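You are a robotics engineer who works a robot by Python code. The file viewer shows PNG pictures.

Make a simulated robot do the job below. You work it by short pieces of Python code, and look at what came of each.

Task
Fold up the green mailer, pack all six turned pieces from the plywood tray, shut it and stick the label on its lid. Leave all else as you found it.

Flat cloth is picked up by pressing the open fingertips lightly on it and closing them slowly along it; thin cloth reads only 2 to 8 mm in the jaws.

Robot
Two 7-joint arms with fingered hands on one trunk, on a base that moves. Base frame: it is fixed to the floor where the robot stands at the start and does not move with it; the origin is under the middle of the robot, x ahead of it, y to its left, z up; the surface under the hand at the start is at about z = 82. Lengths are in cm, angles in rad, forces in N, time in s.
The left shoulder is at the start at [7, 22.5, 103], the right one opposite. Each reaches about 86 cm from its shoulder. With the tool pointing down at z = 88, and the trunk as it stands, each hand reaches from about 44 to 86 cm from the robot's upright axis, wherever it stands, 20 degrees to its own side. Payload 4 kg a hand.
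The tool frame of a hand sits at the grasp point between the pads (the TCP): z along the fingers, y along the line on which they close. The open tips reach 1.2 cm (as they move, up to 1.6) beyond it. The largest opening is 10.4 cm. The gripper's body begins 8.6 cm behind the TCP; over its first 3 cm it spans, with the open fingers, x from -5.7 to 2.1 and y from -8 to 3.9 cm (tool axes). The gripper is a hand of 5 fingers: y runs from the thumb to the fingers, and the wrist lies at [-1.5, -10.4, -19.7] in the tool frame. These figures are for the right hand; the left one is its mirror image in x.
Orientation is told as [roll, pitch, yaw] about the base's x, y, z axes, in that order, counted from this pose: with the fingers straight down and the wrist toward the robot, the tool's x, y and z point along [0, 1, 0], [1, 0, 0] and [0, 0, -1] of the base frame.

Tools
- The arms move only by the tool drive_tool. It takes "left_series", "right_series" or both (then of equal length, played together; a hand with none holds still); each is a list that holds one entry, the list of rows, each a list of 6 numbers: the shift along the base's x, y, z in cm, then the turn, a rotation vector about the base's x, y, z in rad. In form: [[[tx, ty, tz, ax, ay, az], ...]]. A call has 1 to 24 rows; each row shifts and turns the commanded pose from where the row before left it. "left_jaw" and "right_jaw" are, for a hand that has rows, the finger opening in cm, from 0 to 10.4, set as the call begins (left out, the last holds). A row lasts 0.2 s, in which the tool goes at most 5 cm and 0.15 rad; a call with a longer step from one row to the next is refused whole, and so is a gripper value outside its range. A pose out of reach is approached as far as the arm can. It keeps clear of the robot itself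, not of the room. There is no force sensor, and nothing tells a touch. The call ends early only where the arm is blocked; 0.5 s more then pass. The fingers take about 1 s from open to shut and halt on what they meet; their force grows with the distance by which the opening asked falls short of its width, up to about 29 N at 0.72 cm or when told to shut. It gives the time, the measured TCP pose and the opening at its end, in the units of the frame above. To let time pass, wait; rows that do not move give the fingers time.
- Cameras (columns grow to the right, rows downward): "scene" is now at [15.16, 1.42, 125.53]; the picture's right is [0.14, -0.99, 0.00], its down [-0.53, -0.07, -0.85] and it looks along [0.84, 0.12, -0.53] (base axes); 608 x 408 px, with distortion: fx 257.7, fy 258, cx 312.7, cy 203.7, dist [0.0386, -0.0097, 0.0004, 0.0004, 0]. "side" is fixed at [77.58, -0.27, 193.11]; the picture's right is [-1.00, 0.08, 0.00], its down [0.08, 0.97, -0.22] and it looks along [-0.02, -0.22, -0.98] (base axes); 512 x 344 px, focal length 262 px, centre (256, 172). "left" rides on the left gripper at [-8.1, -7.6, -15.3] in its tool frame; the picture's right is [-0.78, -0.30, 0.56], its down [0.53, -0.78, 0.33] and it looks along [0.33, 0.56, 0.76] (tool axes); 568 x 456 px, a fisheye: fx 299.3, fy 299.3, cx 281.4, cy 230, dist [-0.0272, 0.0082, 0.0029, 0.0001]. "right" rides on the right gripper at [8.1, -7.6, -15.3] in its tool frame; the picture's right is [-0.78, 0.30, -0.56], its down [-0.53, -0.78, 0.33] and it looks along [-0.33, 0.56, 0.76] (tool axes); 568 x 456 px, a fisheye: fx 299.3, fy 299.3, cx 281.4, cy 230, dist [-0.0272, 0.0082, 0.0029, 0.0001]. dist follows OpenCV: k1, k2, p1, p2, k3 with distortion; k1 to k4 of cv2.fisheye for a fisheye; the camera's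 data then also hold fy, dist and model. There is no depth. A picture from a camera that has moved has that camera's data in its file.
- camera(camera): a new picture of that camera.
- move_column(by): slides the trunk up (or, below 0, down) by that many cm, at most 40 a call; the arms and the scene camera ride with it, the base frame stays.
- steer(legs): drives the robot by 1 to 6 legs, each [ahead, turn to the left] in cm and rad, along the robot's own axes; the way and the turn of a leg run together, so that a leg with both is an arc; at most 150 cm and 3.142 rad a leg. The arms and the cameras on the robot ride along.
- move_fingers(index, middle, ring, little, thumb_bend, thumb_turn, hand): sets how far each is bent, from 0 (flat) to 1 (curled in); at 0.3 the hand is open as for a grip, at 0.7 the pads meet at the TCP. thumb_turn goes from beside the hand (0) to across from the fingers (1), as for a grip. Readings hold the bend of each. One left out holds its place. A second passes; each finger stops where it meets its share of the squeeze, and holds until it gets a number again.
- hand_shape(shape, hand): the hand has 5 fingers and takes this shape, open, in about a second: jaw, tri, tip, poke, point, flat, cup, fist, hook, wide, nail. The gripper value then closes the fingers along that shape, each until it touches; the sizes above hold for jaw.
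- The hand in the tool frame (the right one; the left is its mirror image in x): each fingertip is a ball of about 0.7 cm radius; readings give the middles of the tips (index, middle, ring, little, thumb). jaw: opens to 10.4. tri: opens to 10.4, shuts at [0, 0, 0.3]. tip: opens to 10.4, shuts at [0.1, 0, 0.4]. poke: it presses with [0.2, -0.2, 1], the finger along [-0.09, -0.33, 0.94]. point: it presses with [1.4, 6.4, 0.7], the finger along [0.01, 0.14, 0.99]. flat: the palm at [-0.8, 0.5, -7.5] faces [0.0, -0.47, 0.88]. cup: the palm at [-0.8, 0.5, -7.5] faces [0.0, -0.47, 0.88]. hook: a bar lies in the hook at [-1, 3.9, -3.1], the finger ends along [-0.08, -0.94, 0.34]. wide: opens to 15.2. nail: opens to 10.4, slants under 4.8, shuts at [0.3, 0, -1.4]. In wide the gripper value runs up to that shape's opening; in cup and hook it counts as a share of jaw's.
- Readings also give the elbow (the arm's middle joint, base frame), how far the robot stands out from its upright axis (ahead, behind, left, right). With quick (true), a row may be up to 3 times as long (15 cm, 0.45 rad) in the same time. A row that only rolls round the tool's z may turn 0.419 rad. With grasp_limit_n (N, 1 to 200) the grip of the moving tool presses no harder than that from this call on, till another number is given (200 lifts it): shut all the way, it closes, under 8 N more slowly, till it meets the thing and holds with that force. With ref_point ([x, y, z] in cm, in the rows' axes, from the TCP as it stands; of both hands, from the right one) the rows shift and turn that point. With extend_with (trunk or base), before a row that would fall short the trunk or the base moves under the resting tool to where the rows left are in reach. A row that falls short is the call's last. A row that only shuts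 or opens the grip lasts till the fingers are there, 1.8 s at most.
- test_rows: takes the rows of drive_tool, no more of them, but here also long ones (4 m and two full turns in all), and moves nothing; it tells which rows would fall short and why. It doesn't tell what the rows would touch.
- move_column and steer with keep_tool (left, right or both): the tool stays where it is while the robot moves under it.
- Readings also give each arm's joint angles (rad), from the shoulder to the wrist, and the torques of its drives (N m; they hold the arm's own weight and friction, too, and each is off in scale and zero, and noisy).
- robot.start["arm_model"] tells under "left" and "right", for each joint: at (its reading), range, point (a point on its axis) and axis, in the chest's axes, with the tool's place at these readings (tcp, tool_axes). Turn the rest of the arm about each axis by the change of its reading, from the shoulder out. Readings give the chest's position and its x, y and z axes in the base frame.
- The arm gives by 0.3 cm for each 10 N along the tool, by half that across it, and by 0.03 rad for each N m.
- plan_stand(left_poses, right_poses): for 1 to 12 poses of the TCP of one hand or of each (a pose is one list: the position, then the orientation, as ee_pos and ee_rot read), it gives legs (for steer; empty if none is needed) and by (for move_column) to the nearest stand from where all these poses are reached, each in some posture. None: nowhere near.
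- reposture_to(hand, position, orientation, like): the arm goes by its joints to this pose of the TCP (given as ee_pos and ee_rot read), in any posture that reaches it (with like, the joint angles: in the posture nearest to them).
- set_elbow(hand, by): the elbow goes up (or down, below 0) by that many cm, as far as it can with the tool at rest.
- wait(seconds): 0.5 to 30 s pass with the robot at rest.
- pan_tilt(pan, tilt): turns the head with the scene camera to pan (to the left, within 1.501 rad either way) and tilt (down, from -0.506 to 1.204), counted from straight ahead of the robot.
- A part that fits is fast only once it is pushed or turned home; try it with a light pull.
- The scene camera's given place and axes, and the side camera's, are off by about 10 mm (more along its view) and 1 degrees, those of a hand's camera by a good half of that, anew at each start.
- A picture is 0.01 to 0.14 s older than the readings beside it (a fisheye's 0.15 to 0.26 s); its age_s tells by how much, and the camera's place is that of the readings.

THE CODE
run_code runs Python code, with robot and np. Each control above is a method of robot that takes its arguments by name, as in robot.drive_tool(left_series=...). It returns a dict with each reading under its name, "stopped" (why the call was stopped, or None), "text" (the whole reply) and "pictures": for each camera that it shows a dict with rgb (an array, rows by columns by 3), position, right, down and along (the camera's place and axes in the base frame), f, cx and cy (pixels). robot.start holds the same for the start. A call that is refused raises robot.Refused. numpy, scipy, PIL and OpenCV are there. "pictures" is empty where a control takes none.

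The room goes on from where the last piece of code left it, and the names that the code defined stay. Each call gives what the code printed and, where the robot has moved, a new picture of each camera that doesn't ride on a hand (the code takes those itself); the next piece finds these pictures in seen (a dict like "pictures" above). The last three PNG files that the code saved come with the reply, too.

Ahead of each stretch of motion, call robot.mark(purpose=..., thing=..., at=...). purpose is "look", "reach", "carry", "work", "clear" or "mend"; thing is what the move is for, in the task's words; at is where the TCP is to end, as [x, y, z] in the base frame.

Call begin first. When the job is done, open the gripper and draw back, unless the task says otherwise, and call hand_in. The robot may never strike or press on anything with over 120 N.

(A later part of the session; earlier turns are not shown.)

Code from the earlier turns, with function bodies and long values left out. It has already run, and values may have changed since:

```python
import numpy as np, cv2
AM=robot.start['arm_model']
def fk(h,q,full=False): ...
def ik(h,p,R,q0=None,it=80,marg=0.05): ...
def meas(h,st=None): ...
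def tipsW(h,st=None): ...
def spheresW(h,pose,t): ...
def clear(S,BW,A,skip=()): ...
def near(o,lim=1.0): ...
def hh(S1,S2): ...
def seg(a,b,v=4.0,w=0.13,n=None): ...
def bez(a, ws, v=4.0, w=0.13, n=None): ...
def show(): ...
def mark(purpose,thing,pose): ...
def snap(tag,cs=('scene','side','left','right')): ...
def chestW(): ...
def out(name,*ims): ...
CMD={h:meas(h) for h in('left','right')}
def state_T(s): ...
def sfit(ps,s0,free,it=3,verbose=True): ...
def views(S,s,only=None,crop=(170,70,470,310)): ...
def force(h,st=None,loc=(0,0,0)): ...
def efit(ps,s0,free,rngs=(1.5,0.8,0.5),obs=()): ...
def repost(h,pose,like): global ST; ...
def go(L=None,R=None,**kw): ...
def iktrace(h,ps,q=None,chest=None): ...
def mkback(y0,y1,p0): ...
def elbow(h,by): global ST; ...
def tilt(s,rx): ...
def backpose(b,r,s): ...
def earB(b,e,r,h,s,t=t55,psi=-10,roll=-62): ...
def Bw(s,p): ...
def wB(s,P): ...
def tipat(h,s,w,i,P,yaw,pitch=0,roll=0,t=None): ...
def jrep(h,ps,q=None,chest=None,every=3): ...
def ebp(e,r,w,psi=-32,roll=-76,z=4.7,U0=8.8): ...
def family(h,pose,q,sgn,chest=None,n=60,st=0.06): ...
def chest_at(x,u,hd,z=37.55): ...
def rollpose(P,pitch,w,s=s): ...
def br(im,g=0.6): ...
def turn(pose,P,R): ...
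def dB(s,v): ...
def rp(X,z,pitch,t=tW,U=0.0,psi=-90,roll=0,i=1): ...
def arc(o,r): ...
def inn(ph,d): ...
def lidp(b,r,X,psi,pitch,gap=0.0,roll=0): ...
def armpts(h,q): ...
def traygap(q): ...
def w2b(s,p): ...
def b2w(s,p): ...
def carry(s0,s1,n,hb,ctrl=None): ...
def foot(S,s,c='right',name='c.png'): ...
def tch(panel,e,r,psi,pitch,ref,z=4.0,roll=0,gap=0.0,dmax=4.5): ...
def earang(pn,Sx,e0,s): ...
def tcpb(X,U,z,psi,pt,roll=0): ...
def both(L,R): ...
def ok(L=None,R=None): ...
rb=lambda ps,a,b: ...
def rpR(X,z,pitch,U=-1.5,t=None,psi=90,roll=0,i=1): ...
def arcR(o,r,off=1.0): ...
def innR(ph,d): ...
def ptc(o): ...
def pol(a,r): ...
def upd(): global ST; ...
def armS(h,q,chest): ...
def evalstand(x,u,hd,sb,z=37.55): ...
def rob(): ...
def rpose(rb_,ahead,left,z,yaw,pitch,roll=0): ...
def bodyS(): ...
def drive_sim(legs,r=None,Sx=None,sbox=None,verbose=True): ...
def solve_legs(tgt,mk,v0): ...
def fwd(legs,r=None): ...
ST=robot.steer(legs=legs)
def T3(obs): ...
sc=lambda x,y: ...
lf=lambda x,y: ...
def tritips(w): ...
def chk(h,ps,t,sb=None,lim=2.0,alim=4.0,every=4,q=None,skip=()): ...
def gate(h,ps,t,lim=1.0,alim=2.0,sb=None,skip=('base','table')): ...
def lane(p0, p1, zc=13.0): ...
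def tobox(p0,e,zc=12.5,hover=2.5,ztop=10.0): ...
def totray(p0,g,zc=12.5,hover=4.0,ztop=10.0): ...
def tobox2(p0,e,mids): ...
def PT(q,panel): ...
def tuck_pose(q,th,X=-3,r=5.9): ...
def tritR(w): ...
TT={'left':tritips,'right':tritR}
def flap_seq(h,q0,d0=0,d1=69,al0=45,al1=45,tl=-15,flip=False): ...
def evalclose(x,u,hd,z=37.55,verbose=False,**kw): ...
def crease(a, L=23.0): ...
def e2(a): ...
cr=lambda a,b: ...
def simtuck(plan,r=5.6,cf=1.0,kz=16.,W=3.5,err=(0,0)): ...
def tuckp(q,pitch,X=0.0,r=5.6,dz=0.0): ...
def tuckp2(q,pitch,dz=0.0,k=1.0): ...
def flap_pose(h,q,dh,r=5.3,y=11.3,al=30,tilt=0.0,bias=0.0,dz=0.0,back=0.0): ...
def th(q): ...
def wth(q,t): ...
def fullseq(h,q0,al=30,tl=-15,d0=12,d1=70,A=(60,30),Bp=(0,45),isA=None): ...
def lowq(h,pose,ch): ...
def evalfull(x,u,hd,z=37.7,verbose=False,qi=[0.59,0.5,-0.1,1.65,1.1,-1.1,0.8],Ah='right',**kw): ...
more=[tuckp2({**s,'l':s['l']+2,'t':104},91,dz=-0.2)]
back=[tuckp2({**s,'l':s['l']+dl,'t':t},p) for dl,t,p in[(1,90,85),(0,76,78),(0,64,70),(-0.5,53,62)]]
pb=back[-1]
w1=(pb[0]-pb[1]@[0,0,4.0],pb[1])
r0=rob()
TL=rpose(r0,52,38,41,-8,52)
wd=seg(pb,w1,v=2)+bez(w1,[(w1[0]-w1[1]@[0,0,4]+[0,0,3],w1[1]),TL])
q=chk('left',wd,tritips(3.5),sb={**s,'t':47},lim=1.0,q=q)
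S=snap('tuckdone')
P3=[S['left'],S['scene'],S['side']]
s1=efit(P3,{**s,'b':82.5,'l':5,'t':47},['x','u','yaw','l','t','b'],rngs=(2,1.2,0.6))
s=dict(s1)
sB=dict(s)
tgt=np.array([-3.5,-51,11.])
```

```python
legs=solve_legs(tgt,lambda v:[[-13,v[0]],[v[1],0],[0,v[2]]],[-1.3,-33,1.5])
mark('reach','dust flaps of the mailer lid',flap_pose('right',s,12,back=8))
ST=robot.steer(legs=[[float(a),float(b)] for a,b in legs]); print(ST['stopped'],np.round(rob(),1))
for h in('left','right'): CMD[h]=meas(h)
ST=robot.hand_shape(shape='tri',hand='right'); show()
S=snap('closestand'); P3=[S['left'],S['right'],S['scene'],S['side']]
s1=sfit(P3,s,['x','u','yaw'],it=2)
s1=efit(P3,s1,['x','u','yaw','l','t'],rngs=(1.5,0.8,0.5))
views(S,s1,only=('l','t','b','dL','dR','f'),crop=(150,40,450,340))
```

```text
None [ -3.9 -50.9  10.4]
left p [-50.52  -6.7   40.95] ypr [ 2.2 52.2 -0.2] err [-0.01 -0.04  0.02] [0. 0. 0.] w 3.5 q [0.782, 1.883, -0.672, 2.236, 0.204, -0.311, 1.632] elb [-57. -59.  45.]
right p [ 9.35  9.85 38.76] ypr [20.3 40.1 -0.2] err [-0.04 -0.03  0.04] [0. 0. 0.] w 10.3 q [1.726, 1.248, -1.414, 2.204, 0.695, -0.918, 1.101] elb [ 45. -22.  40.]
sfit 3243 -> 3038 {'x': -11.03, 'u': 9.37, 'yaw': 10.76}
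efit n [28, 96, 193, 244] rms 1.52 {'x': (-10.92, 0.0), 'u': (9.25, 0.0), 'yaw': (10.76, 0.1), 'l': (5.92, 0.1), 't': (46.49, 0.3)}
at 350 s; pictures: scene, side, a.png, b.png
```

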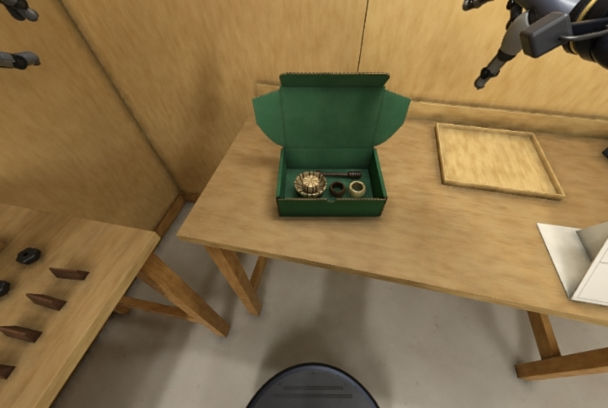

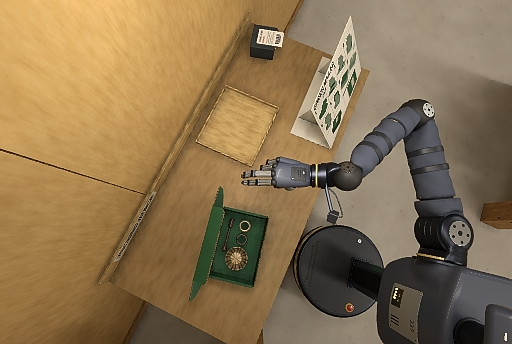

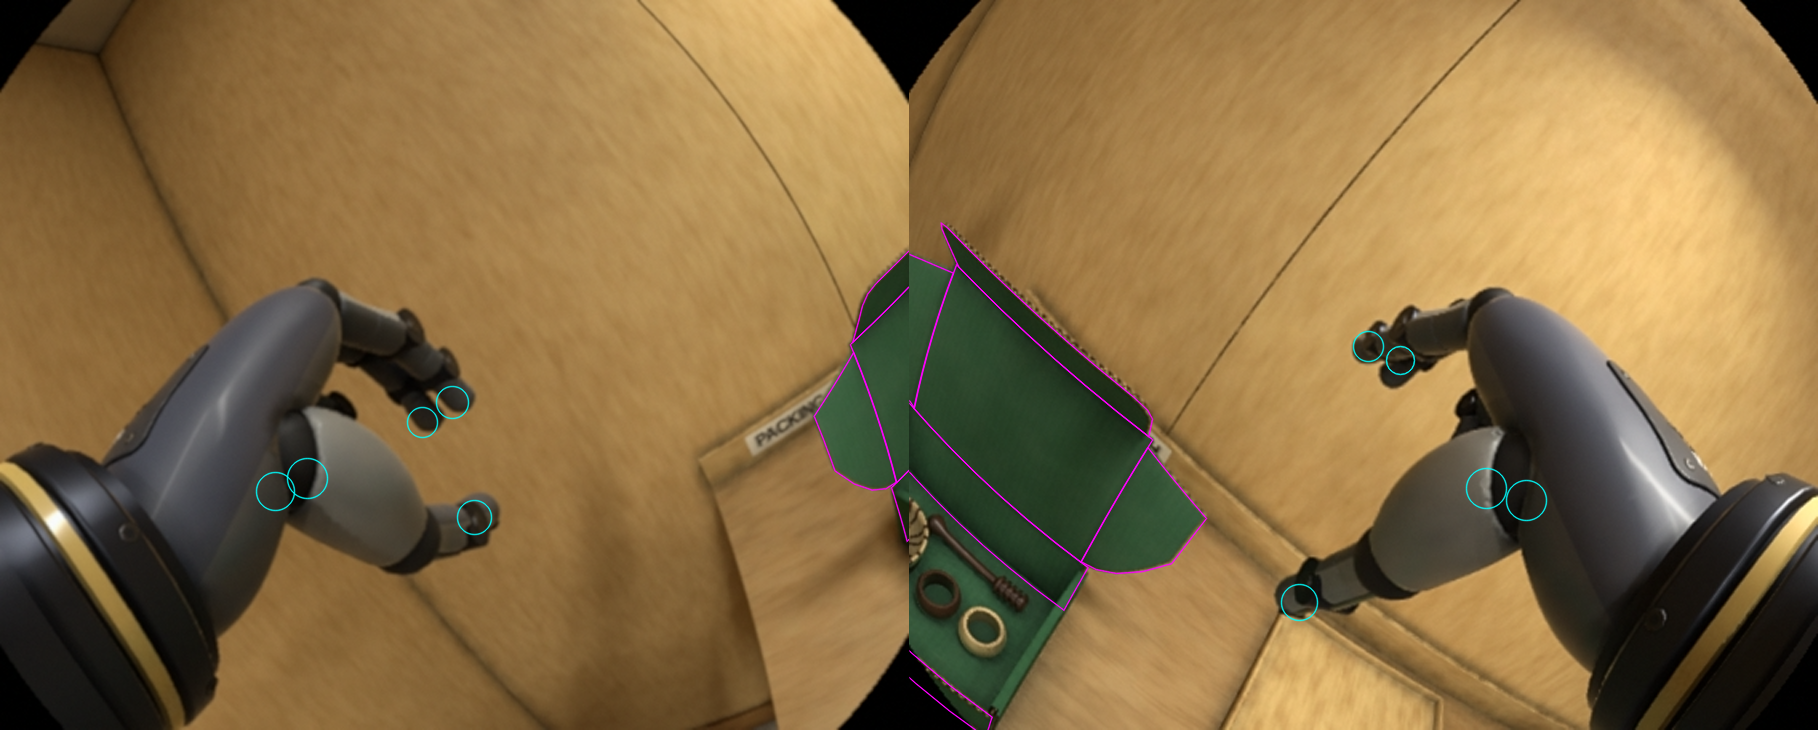

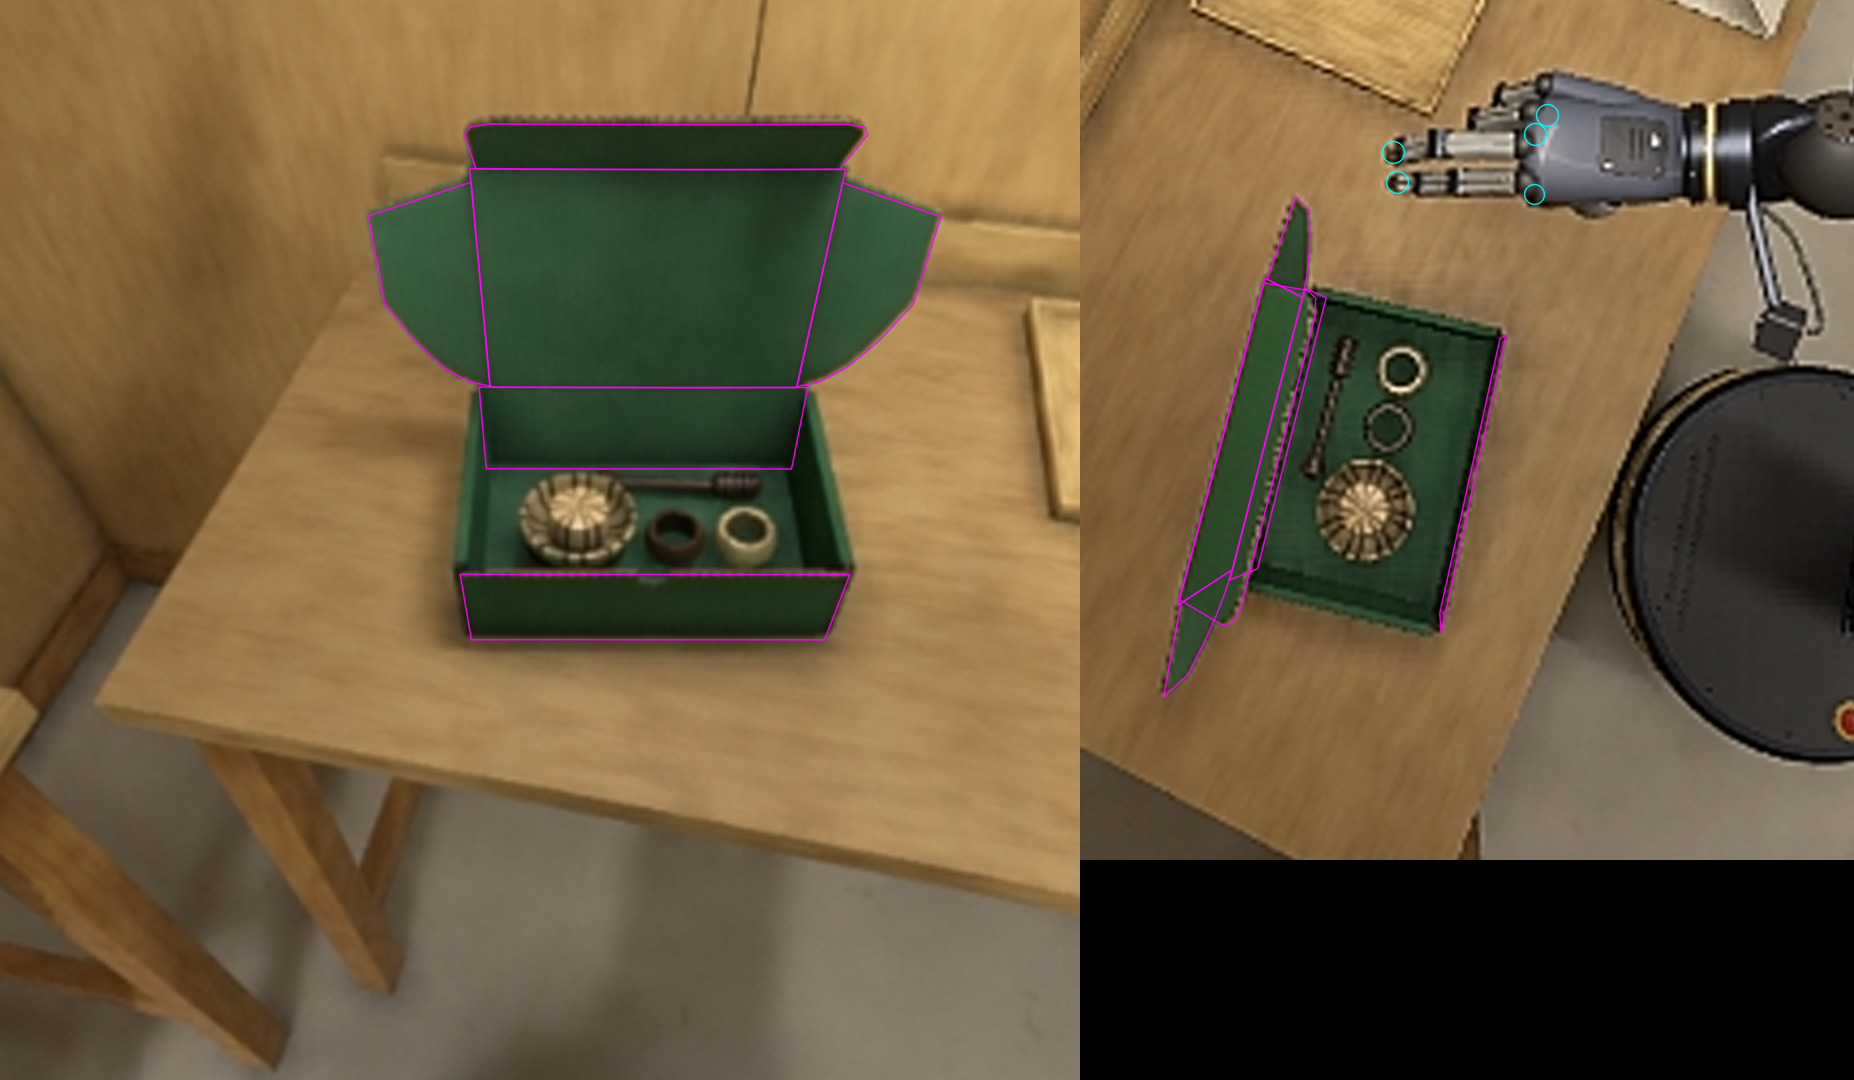

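```python
s=dict(s1); sB=dict(s); ch=chestW(); o,C=ch; print(o.round(1))
evalfull(*[round(float(v),1) for v in rob()],tl=-20,qi=[0.65,0.62,-0.2,1.6,1.1,-1.0,0.8])
PRE={};QP={}
for h in('left','right'):
    PRE[h]=flap_pose(h,s,12,back=10); q,e1,e2_,pts=ik(h,C.T@(PRE[h][0]-o),C.T@PRE[h][1],np.array([0.7,0.7,-0.15,1.55,1.2,-1.05,0.75]),marg=0.01); QP[h]=q
    print(h,q.round(2),round(e1,2),PRE[h][0].round(1))
    qa=np.array(ST[h+'_joint angles'])
    for t in np.linspace(0,1,7):
        qq=qa*(1-t)+q*t; p,R,pts,ax=fk(h,qq,True); P=(C@p+o,C@R); Sx=np.vstack([spheresW(h,P,ST[h+'_fingertips']),armS(h,qq,ch)])
        print('  ',P[0].round(0),(pts[3]@C.T+o).round(0),near(clear(Sx,state_T(s),s),9))
```

```text
[ -3.9 -51.1  37.9]
(-3.9, -50.9, 10.4, 37.7) {'tl': -20} ('l', 'mg', np.float64(0.22), 'row', 14, 'q', 4, 'e', np.float64(0.0), {'dL': (0.7, 0, 0), 't': (0.4, 4, 11), 'l': (0.9, 11, 21)}) ('r', 'mg', np.float64(0.31), 'row', 12, 'q', 4, 'e', np.float64(0.0), {'dR': (0.7, 0, 0)}) hh (7.3, 21, 21) (6.1, 0, 14)
left [ 0.79  0.57 -0.26  1.41  1.2  -1.08  0.77] 0.0 [-38.   13.3  24.1]
   [-51.  -7.  41.] [-58. -59.  45.] {}
   [-53.  -2.  42.] [-60. -54.  40.] {}
   [-55.   2.  40.] [-60. -49.  35.] {}
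   [-55.   6.  37.] [-59. -44.  31.] {}
   [-52.   9.  32.] [-57. -39.  26.] {}
   [-46.  12.  27.] [-53. -35.  23.] {}
   [-38.  13.  24.] [-48. -31.  20.] {'dL': (6.9, 0)}
right [ 0.83  0.65 -0.2   1.23  1.37 -1.13  0.54] 0.0 [12.8 23.  24.1]
   [ 9. 10. 39.] [ 45. -23.  40.] {}
   [ 9. 13. 40.] [ 43. -20.  39.] {}
   [ 9. 17. 39.] [ 41. -18.  36.] {}
   [ 9. 19. 38.] [ 39. -16.  33.] {}
   [10. 21. 35.] [ 37. -15.  30.] {}
   [11. 23. 30.] [ 35. -15.  26.] {}
   [13. 23. 24.] [ 33. -16.  22.] {'card': (6.7, 31), 'dR': (8.2, 0)}
at 350 s; pictures: none, as the robot has not moved
```

```python
for h in('left','right'):
    mark('reach',h+' dust flap of the mailer lid',PRE[h]); repost(h,PRE[h],QP[h])
S=snap('flappre'); P3=[S['left'],S['right'],S['scene'],S['side']]
s1=efit(P3,s,['x','u','yaw','l','t','b','dL','dR'],rngs=(1.2,0.8,0.5))
views(S,s1,only=('l','t','b','dL','dR','f'),crop=(150,40,450,340))
```

```text
None
left p [-38.05  13.45  24.26] ypr [ 27.5  -5.2 -59.2] err [-0.    0.12  0.12] [-0.1  0.1  0.3] w 3.5 q [1.012, 0.859, -0.813, 1.421, 1.527, -0.737, 0.869] elb [-54. -33.  27.]
right p [ 9.35  9.85 38.76] ypr [20.3 40.1 -0.2] err [-0.04 -0.03  0.04] [0. 0. 0.] w 10.3 q [1.728, 1.246, -1.412, 2.204, 0.698, -0.918, 1.098] elb [ 45. -22.  40.]
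None
left p [-38.04  13.45  24.21] ypr [ 27.6  -5.5 -59.1] err [0.01 0.13 0.07] [-0.3  0.2  0.1] w 3.5 q [1.009, 0.857, -0.815, 1.419, 1.529, -0.735, 0.866] elb [-54. -33.  27.]
right p [12.82 23.01 24.17] ypr [-5.4 -4.8 59.4] err [0.   0.02 0.03] [0.1 0.  0.1] w 10.3 q [0.831, 0.644, -0.187, 1.23, 1.361, -1.14, 0.539] elb [ 32. -16.  22.]
efit n [111, 115, 191, 238] rms 1.49 {'x': (-11.0, 0.0), 'u': (9.15, 0.0), 'yaw': (10.64, 0.1), 'l': (5.8, 0.7), 't': (46.21, 0.4), 'b': (80.95, 0.5), 'dL': (1.97, 0.6), 'dR': (0.19, 0.6)}
at 357 s; pictures: scene, side, a.png, b.png
```

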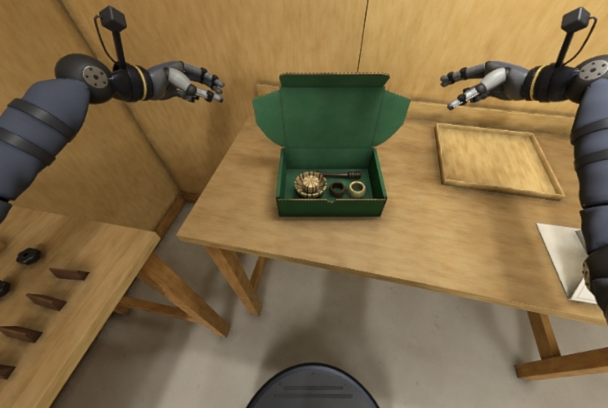

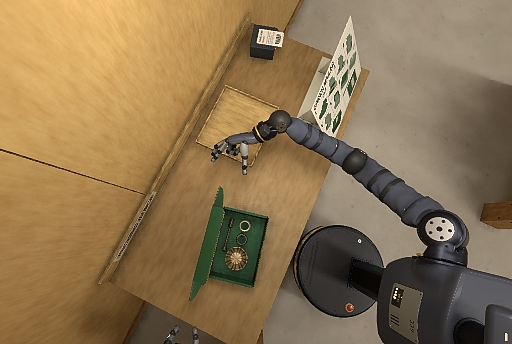

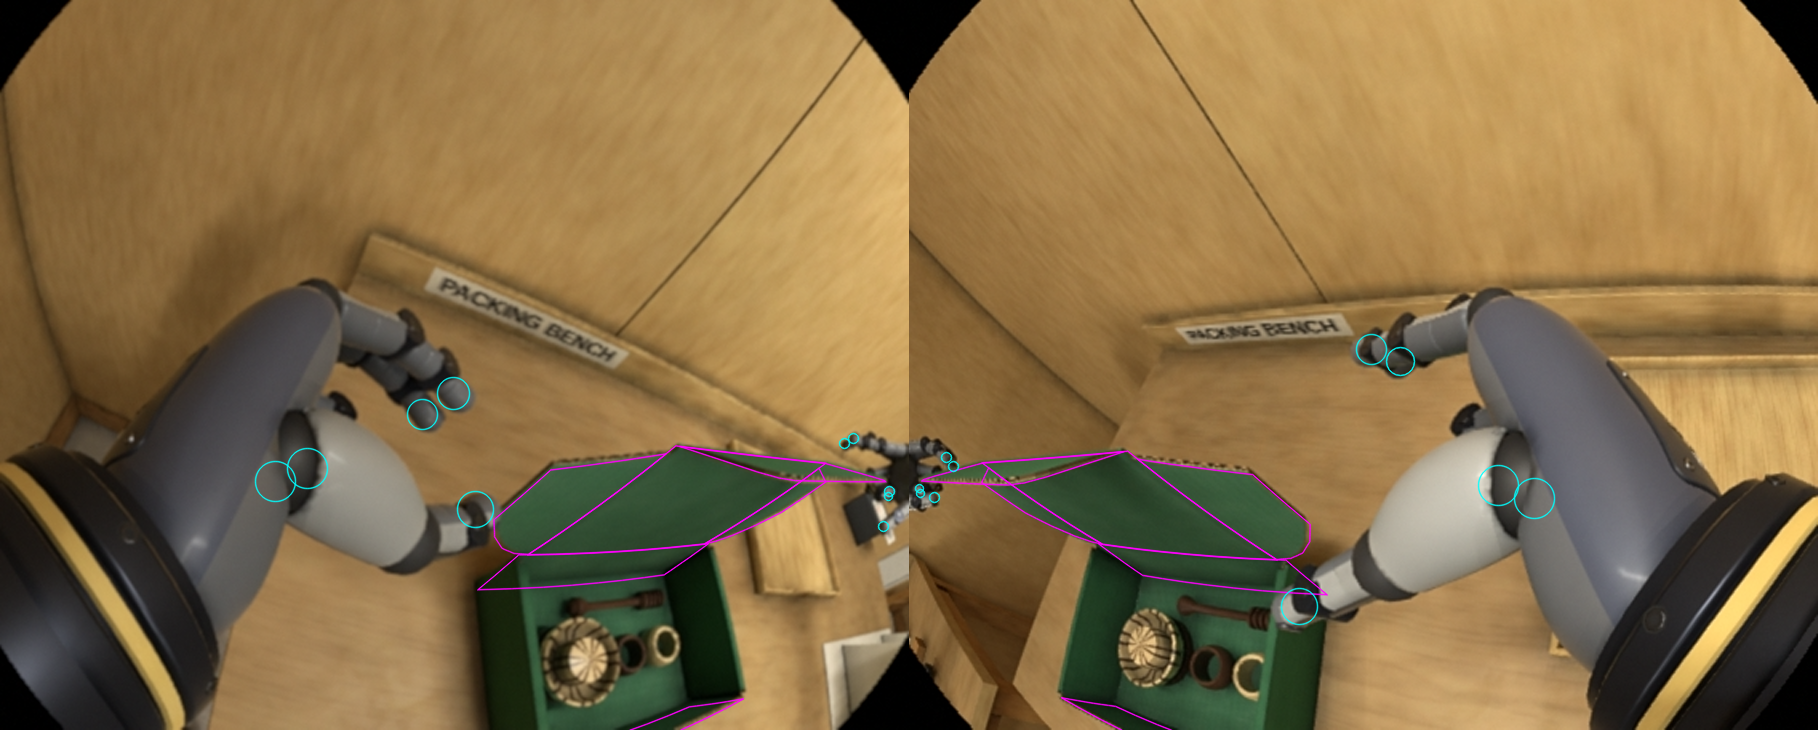

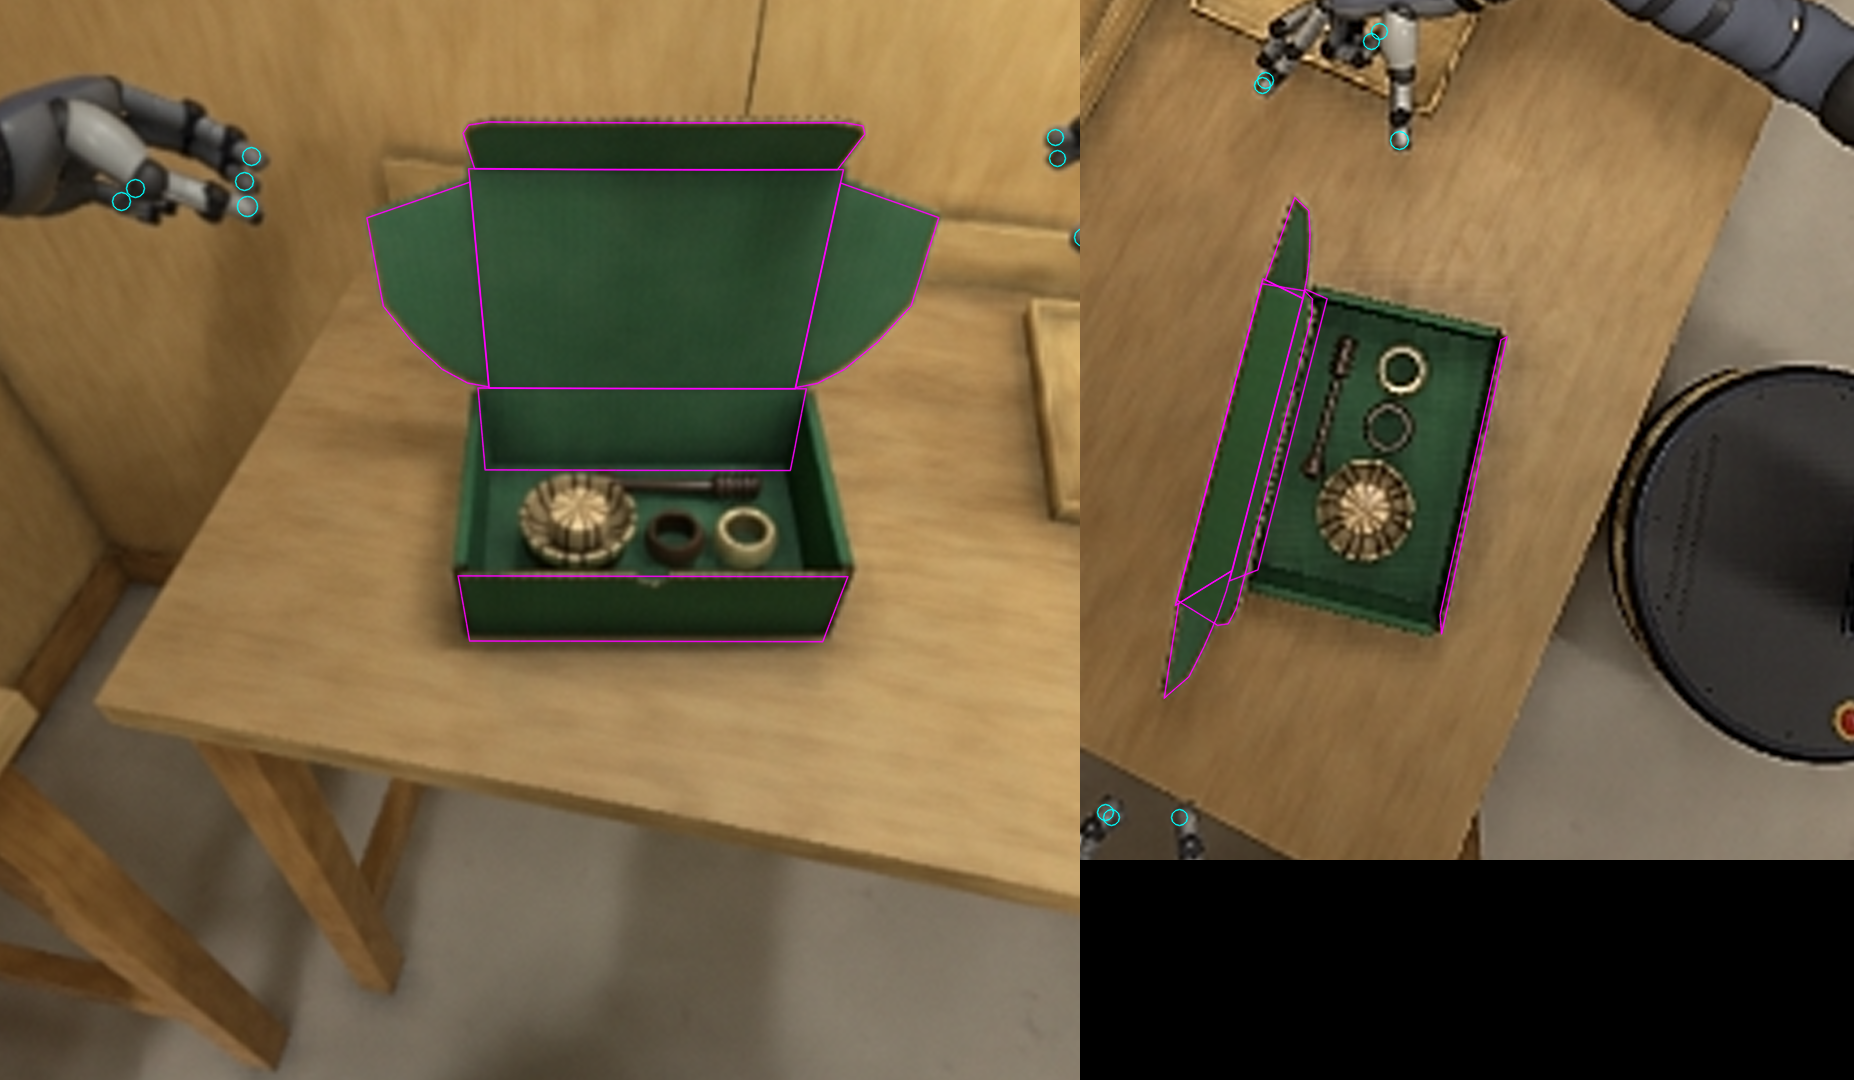

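```python
s={**s1,'dL':0.5,'dR':0.5}; sB=dict(s); lo,hi=np.array(AM['left']['range']).T
for h in('left','right'):
    sq=fullseq(h,s,tl=-20); ps=[];idx=[]; prev=CMD[h]
    for p,q,tag in sq: ps+=seg(prev,p,v=3,w=0.12); idx.append(len(ps)-1); prev=p
    Q,E,El=iktrace(h,ps)
    for k in(1,3,6,9,10,14,17,len(sq)-1): i=idx[k]; print(h,k,sq[k][2],Q[i].round(2),El[i].round(0),np.minimum(Q[i]-lo,hi-Q[i]).min().round(2))
z=lambda p,c,k=5: cv2.resize(br(p['rgb'][c[1]:c[3],c[0]:c[2]],0.55),None,fx=k,fy=k,interpolation=cv2.INTER_CUBIC)
out('a.png',z(S['left'],(280,300,470,456)),z(S['right'],(90,300,280,456)))
```

```text
left 1 fold [ 1.    0.68 -0.91  1.37  1.33 -0.63  1.01] [-51. -29.  25.] 1.08
left 3 fold [ 0.82  0.64 -0.84  1.8   0.29 -1.04  2.04] [-49. -31.  20.] 0.71
left 6 fold [ 0.84  0.27 -0.95  1.77 -0.23 -1.7   2.37] [-39. -25.  17.] 0.31
left 9 swing [ 0.57  0.38 -1.23  1.79 -0.87 -1.55  2.89] [-41. -33.  12.] 0.11
left 10 back [ 0.5   0.47 -1.26  1.97 -0.92 -1.63  2.86] [-43. -36.  12.] 0.15
left 14 mv [ 0.7   0.38 -1.44  2.29 -0.84 -1.85  1.84] [-41. -30.  14.] 0.15
left 17 mv [ 0.96  0.21 -1.41  2.06 -0.45 -1.76  1.32] [-37. -23.  19.] 0.25
left 21 tuck [ 0.84  0.25 -1.54  1.92 -0.58 -1.64  1.49] [-38. -26.  16.] 0.37
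right 1 fold [ 0.77  0.51 -0.28  1.27  1.22 -1.    0.63] [ 29. -16.  19.] 0.91
right 3 fold [ 0.54  0.47 -0.28  1.79  0.4  -1.07  1.49] [ 28. -21.  13.] 0.72
right 6 fold [ 0.53  0.14 -0.45  1.87 -0.42 -1.49  1.92] [ 17. -22.  11.] 0.52
right 9 swing [ 0.09  0.25 -0.56  1.9  -1.08 -0.99  2.61] [ 23. -34.   6.] 0.39
right 10 back [-0.04  0.33 -0.55  2.06 -1.09 -1.02  2.6 ] [ 26. -38.   6.] 0.4
right 14 mv [ 0.18  1.03 -0.5   2.11 -0.66 -0.43  2.37] [ 43. -30.  21.] 0.4
right 17 mv [ 1.2   1.15 -1.38  1.83 -0.41  0.08  2.08] [ 43. -21.  33.] 0.69
right 25 lid [ 1.3   0.78 -1.7   1.57 -0.65  0.22  1.94] [ 34. -13.  31.] 0.86
at 357 s; pictures: a.png
```

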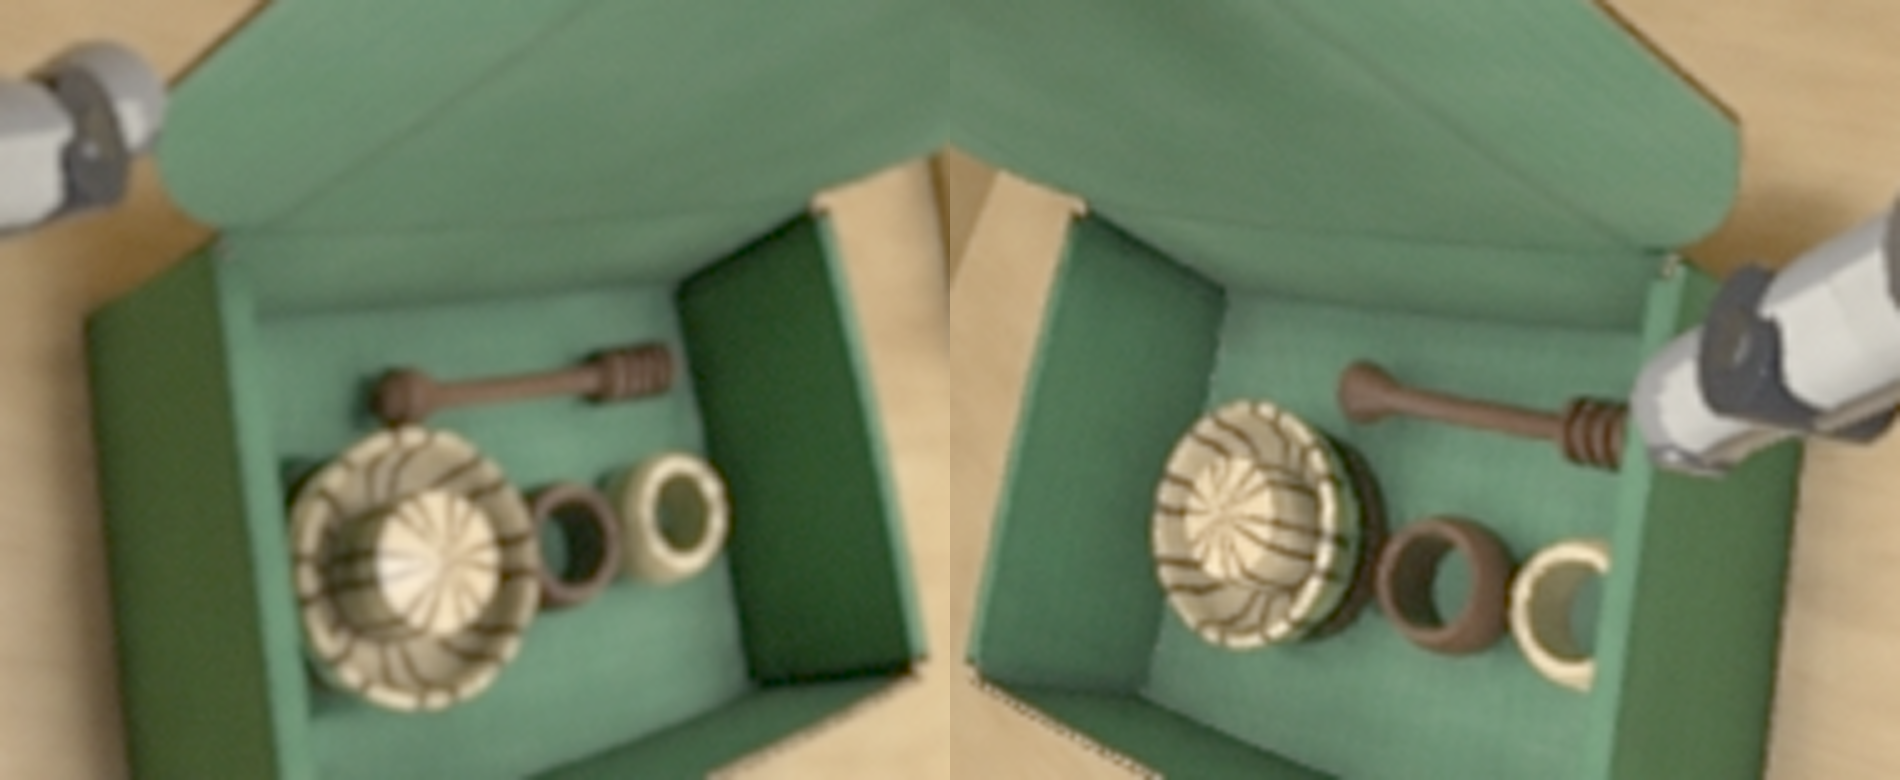

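```python
G0={h:flap_pose(h,s,8) for h in('left','right')}
mark('reach','dust flaps of the mailer lid',G0['right'])
elbow('left',-7)
ap={h:bez(CMD[h],[flap_pose(h,s,8,back=5),G0[h]],v=2.2,n=5) for h in G0}
for h in G0: gate(h,ap[h],TT[h](3.5),lim=0.5)
go(ap['left'],ap['right'],lj=3.2,rj=3.2,grasp_limit_n=200)
S=snap('flapopen'); P3=[S['left'],S['right'],S['scene'],S['side']]
s1=efit(P3,s,['x','u','yaw','l','t','b','dL','dR'],rngs=(1.2,0.8,0.5))
for h,k in(('left','dL'),('right','dR')): M=PT(s1,k); print(h,((tipsW(h)-M[:3,3])@M[:3,:3]).round(2)[[0,1,4]].tolist(),force(h))
views(S,s1,only=('l','t','b','dL','dR','f'),crop=(150,40,450,340))
```

```text
left p [-38.05  13.39  24.08] ypr [ 27.6  -5.5 -59.1] err [-0.01  0.06 -0.06] [-0.3  0.2  0.1] w 3.5 q [0.808, 0.627, -0.337, 1.421, 1.248, -1.023, 0.799] elb [-50. -31.  21.]
right p [12.86 23.01 24.16] ypr [-5.4 -4.8 59.4] err [0.05 0.03 0.02] [0.1 0.  0.1] w 10.3 q [0.831, 0.646, -0.187, 1.232, 1.361, -1.141, 0.543] elb [ 32. -16.  22.]
5 {('hand', 'dL'): (1.4, 4, 4)}
5 {('hand', 'dR'): (1.4, 4, 4)}
left p [-30.08  16.61  19.13] ypr [ 24.7  -6.7 -59.5] err [0.02 0.07 0.09] [-0.1 -0.2  0.3] w 3.12 q [0.815, 0.459, -0.429, 1.314, 1.183, -0.935, 0.745] elb [-45. -28.  19.]
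right p [ 3.96 23.13 19.04] ypr [-2.7 -6.  59.4] err [-0.15  0.16 -0.  ] [ 0.2 -0.  -0.2] w 3.42 q [0.806, 0.496, -0.267, 1.206, 1.29, -1.047, 0.525] elb [ 28. -15.  19.]
efit n [73, 63, 182, 234] rms 1.48 {'x': (-11.02, 0.0), 'u': (9.18, 0.0), 'yaw': (10.71, 0.1), 'l': (5.94, 0.7), 't': (46.06, 0.4), 'b': (81.18, 0.5), 'dL': (0.98, 0.7), 'dR': (-0.65, 0.7)}
left [[-5.07, 11.96, -2.82], [-5.93, 10.45, -2.8], [-4.88, 11.37, 1.65]] [-0.8 -1.7  0.4]
right [[5.12, 11.95, -2.5], [6.06, 10.56, -2.43], [4.94, 11.34, 1.84]] [ 1.5 -1.1 -0.2]
at 360 s; pictures: scene, side, a.png, b.png
```

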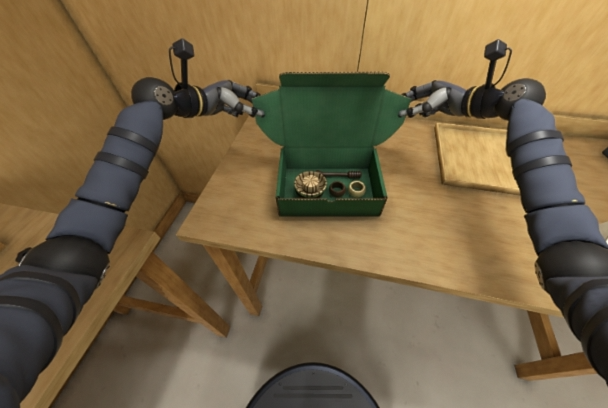

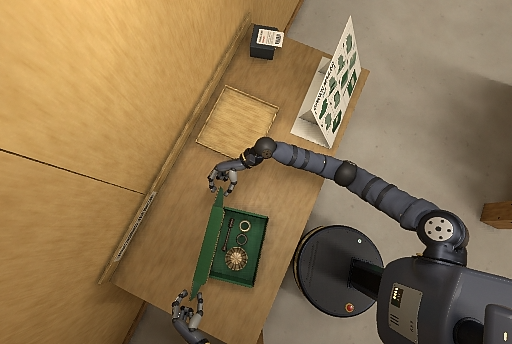

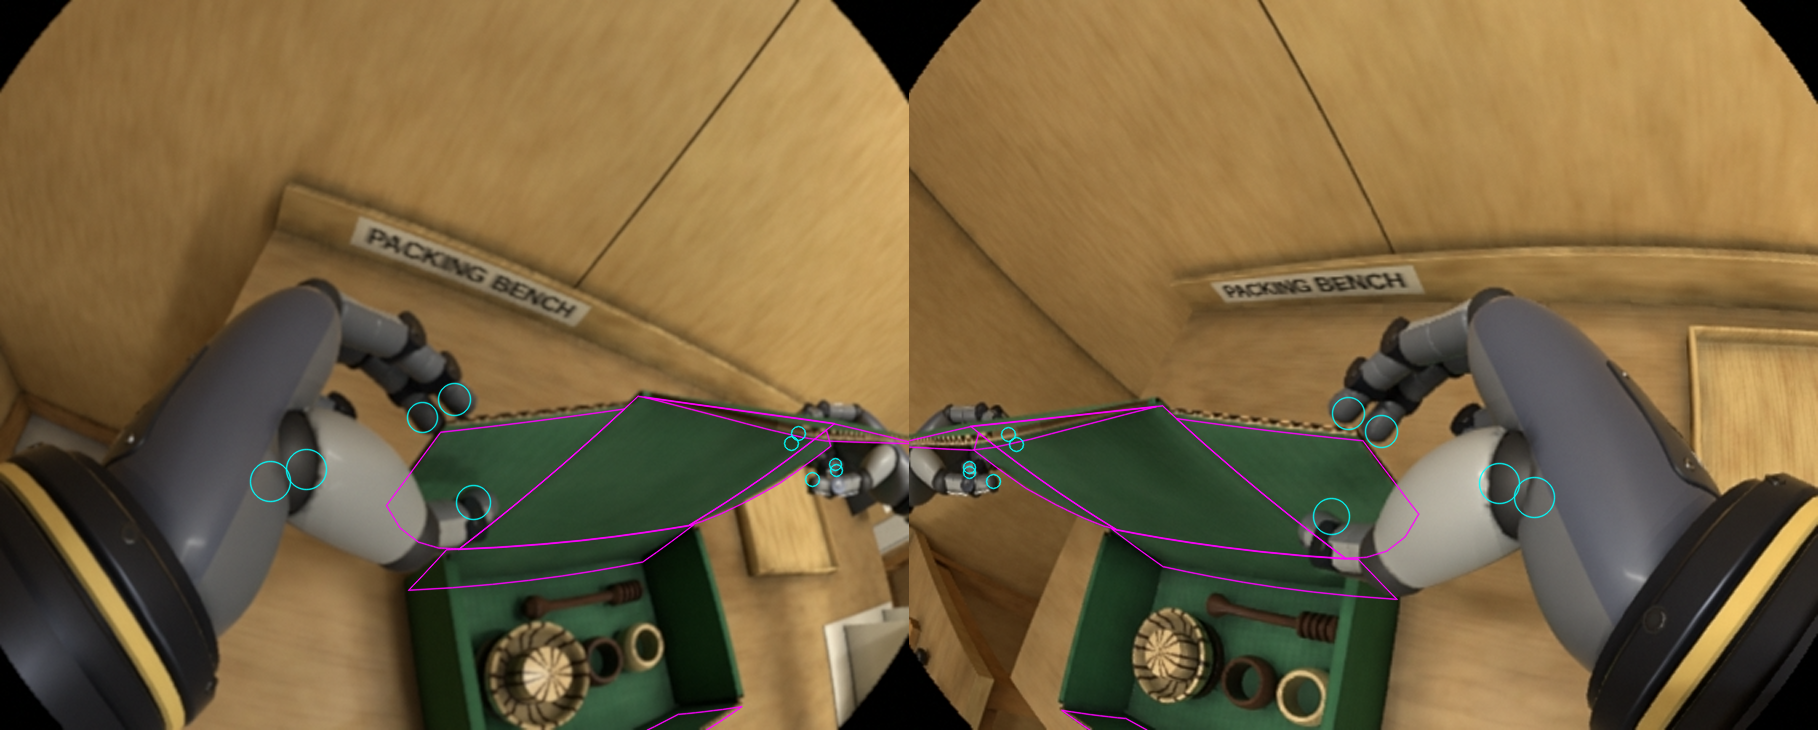

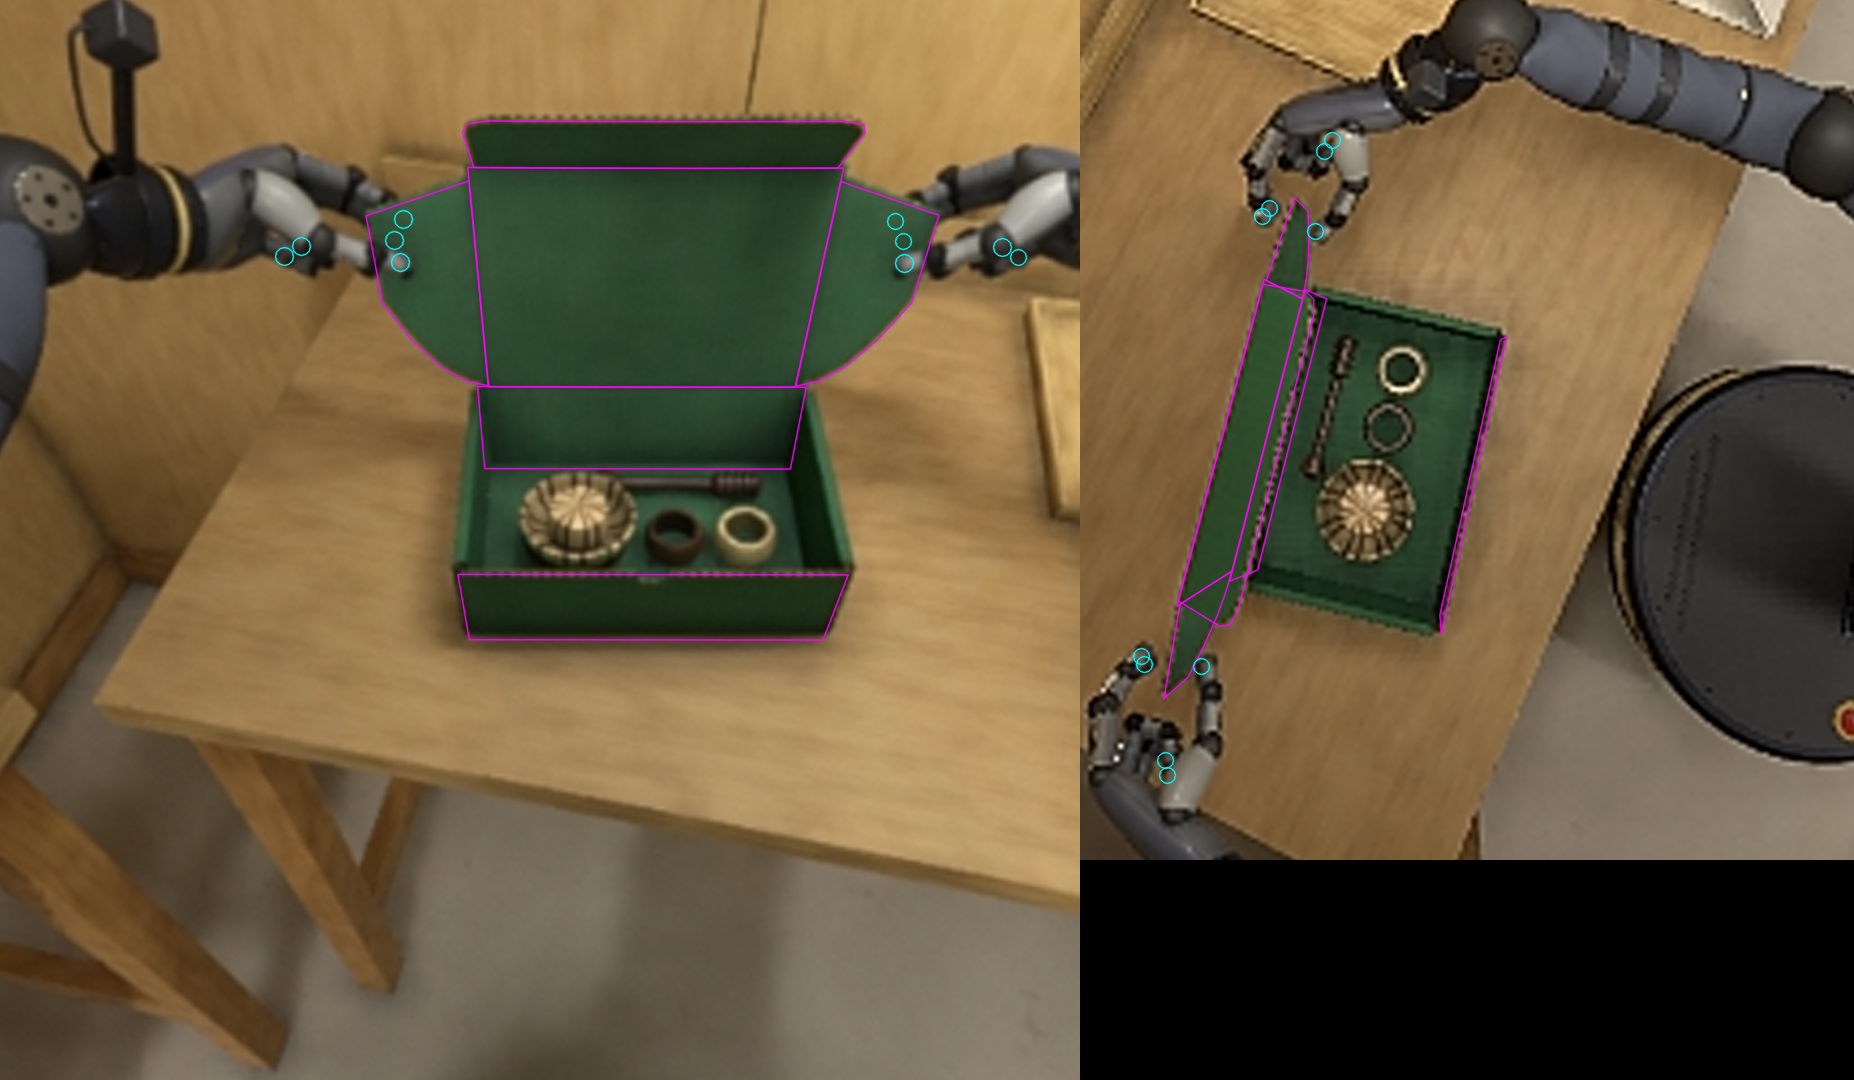

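```python
go([G0['left']],[G0['right']],lj=0,rj=0,quiet=True)
print([ (h,ST[h+'_width'],force(h)) for h in G0])
fp=[(8,18,0.05),(16,26,0.2),(25,34,0.3),(35,42,0.3),(45,48,0.3)]
FL={h:[flap_pose(h,{**s,'dL':d,'dR':d},dh,bias=b,dz=-0.05) for d,dh,b in fp] for h in G0}
mark('work','dust flaps of the mailer lid',flap_pose('right',{**s,'dL':94,'dR':94},70))
go(FL['left'],FL['right'])
S=snap('flap45'); P3=[S['left'],S['right'],S['scene'],S['side']]
s1=efit(P3,{**s,'dL':45,'dR':45},['x','u','yaw','l','t','b','dL','dR'],rngs=(2,1.2,0.6))
for h,k in(('left','dL'),('right','dR')): M=PT(s1,k); print(h,((tipsW(h)-M[:3,3])@M[:3,:3]).round(2)[[0,1,4]].tolist(),force(h))
views(S,s1,only=('l','t','b','dL','dR','f'),crop=(150,40,450,340))
```

```text
[('left', 0.0, array([ 1.8,  0.6, -0.7])), ('right', 0.0, array([ 0. , -1.3, -0.4]))]
left p [-28.25  12.88  19.17] ypr [ 62.3  -3.7 -57.8] err [-0.52 -0.08 -0.05] [0.4 0.  0.6] w 0.0 q [0.567, 0.271, -0.442, 1.843, -0.01, -1.244, 1.752] elb [-38. -31.  12.]
right p [ 3.57 18.86 19.45] ypr [-41.2  -3.8  57.8] err [0.36 0.08 0.23] [ 0.3  0.1 -0.6] w 0.0 q [0.511, 0.386, -0.281, 1.855, 0.166, -1.171, 1.623] elb [ 26. -22.  12.]
efit n [40, 31, 188, 228] rms 1.76 {'x': (-10.78, 0.0), 'u': (8.83, 0.0), 'yaw': (11.33, 0.1), 'l': (8.77, 1.0), 't': (44.47, 0.5), 'b': (79.77, 0.7), 'dL': (36.82, 1.1), 'dR': (38.37, 1.3)}
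left [[-4.61, 11.97, -0.81], [-5.63, 10.58, -0.87], [-5.06, 11.29, 0.31]] [-6.  -3.8  0.2]
right [[4.5, 12.28, -0.35], [5.55, 10.77, -0.41], [4.95, 11.72, 0.66]] [ 7.1 -1.  -0.4]
at 363 s; pictures: scene, side, a.png, b.png
```

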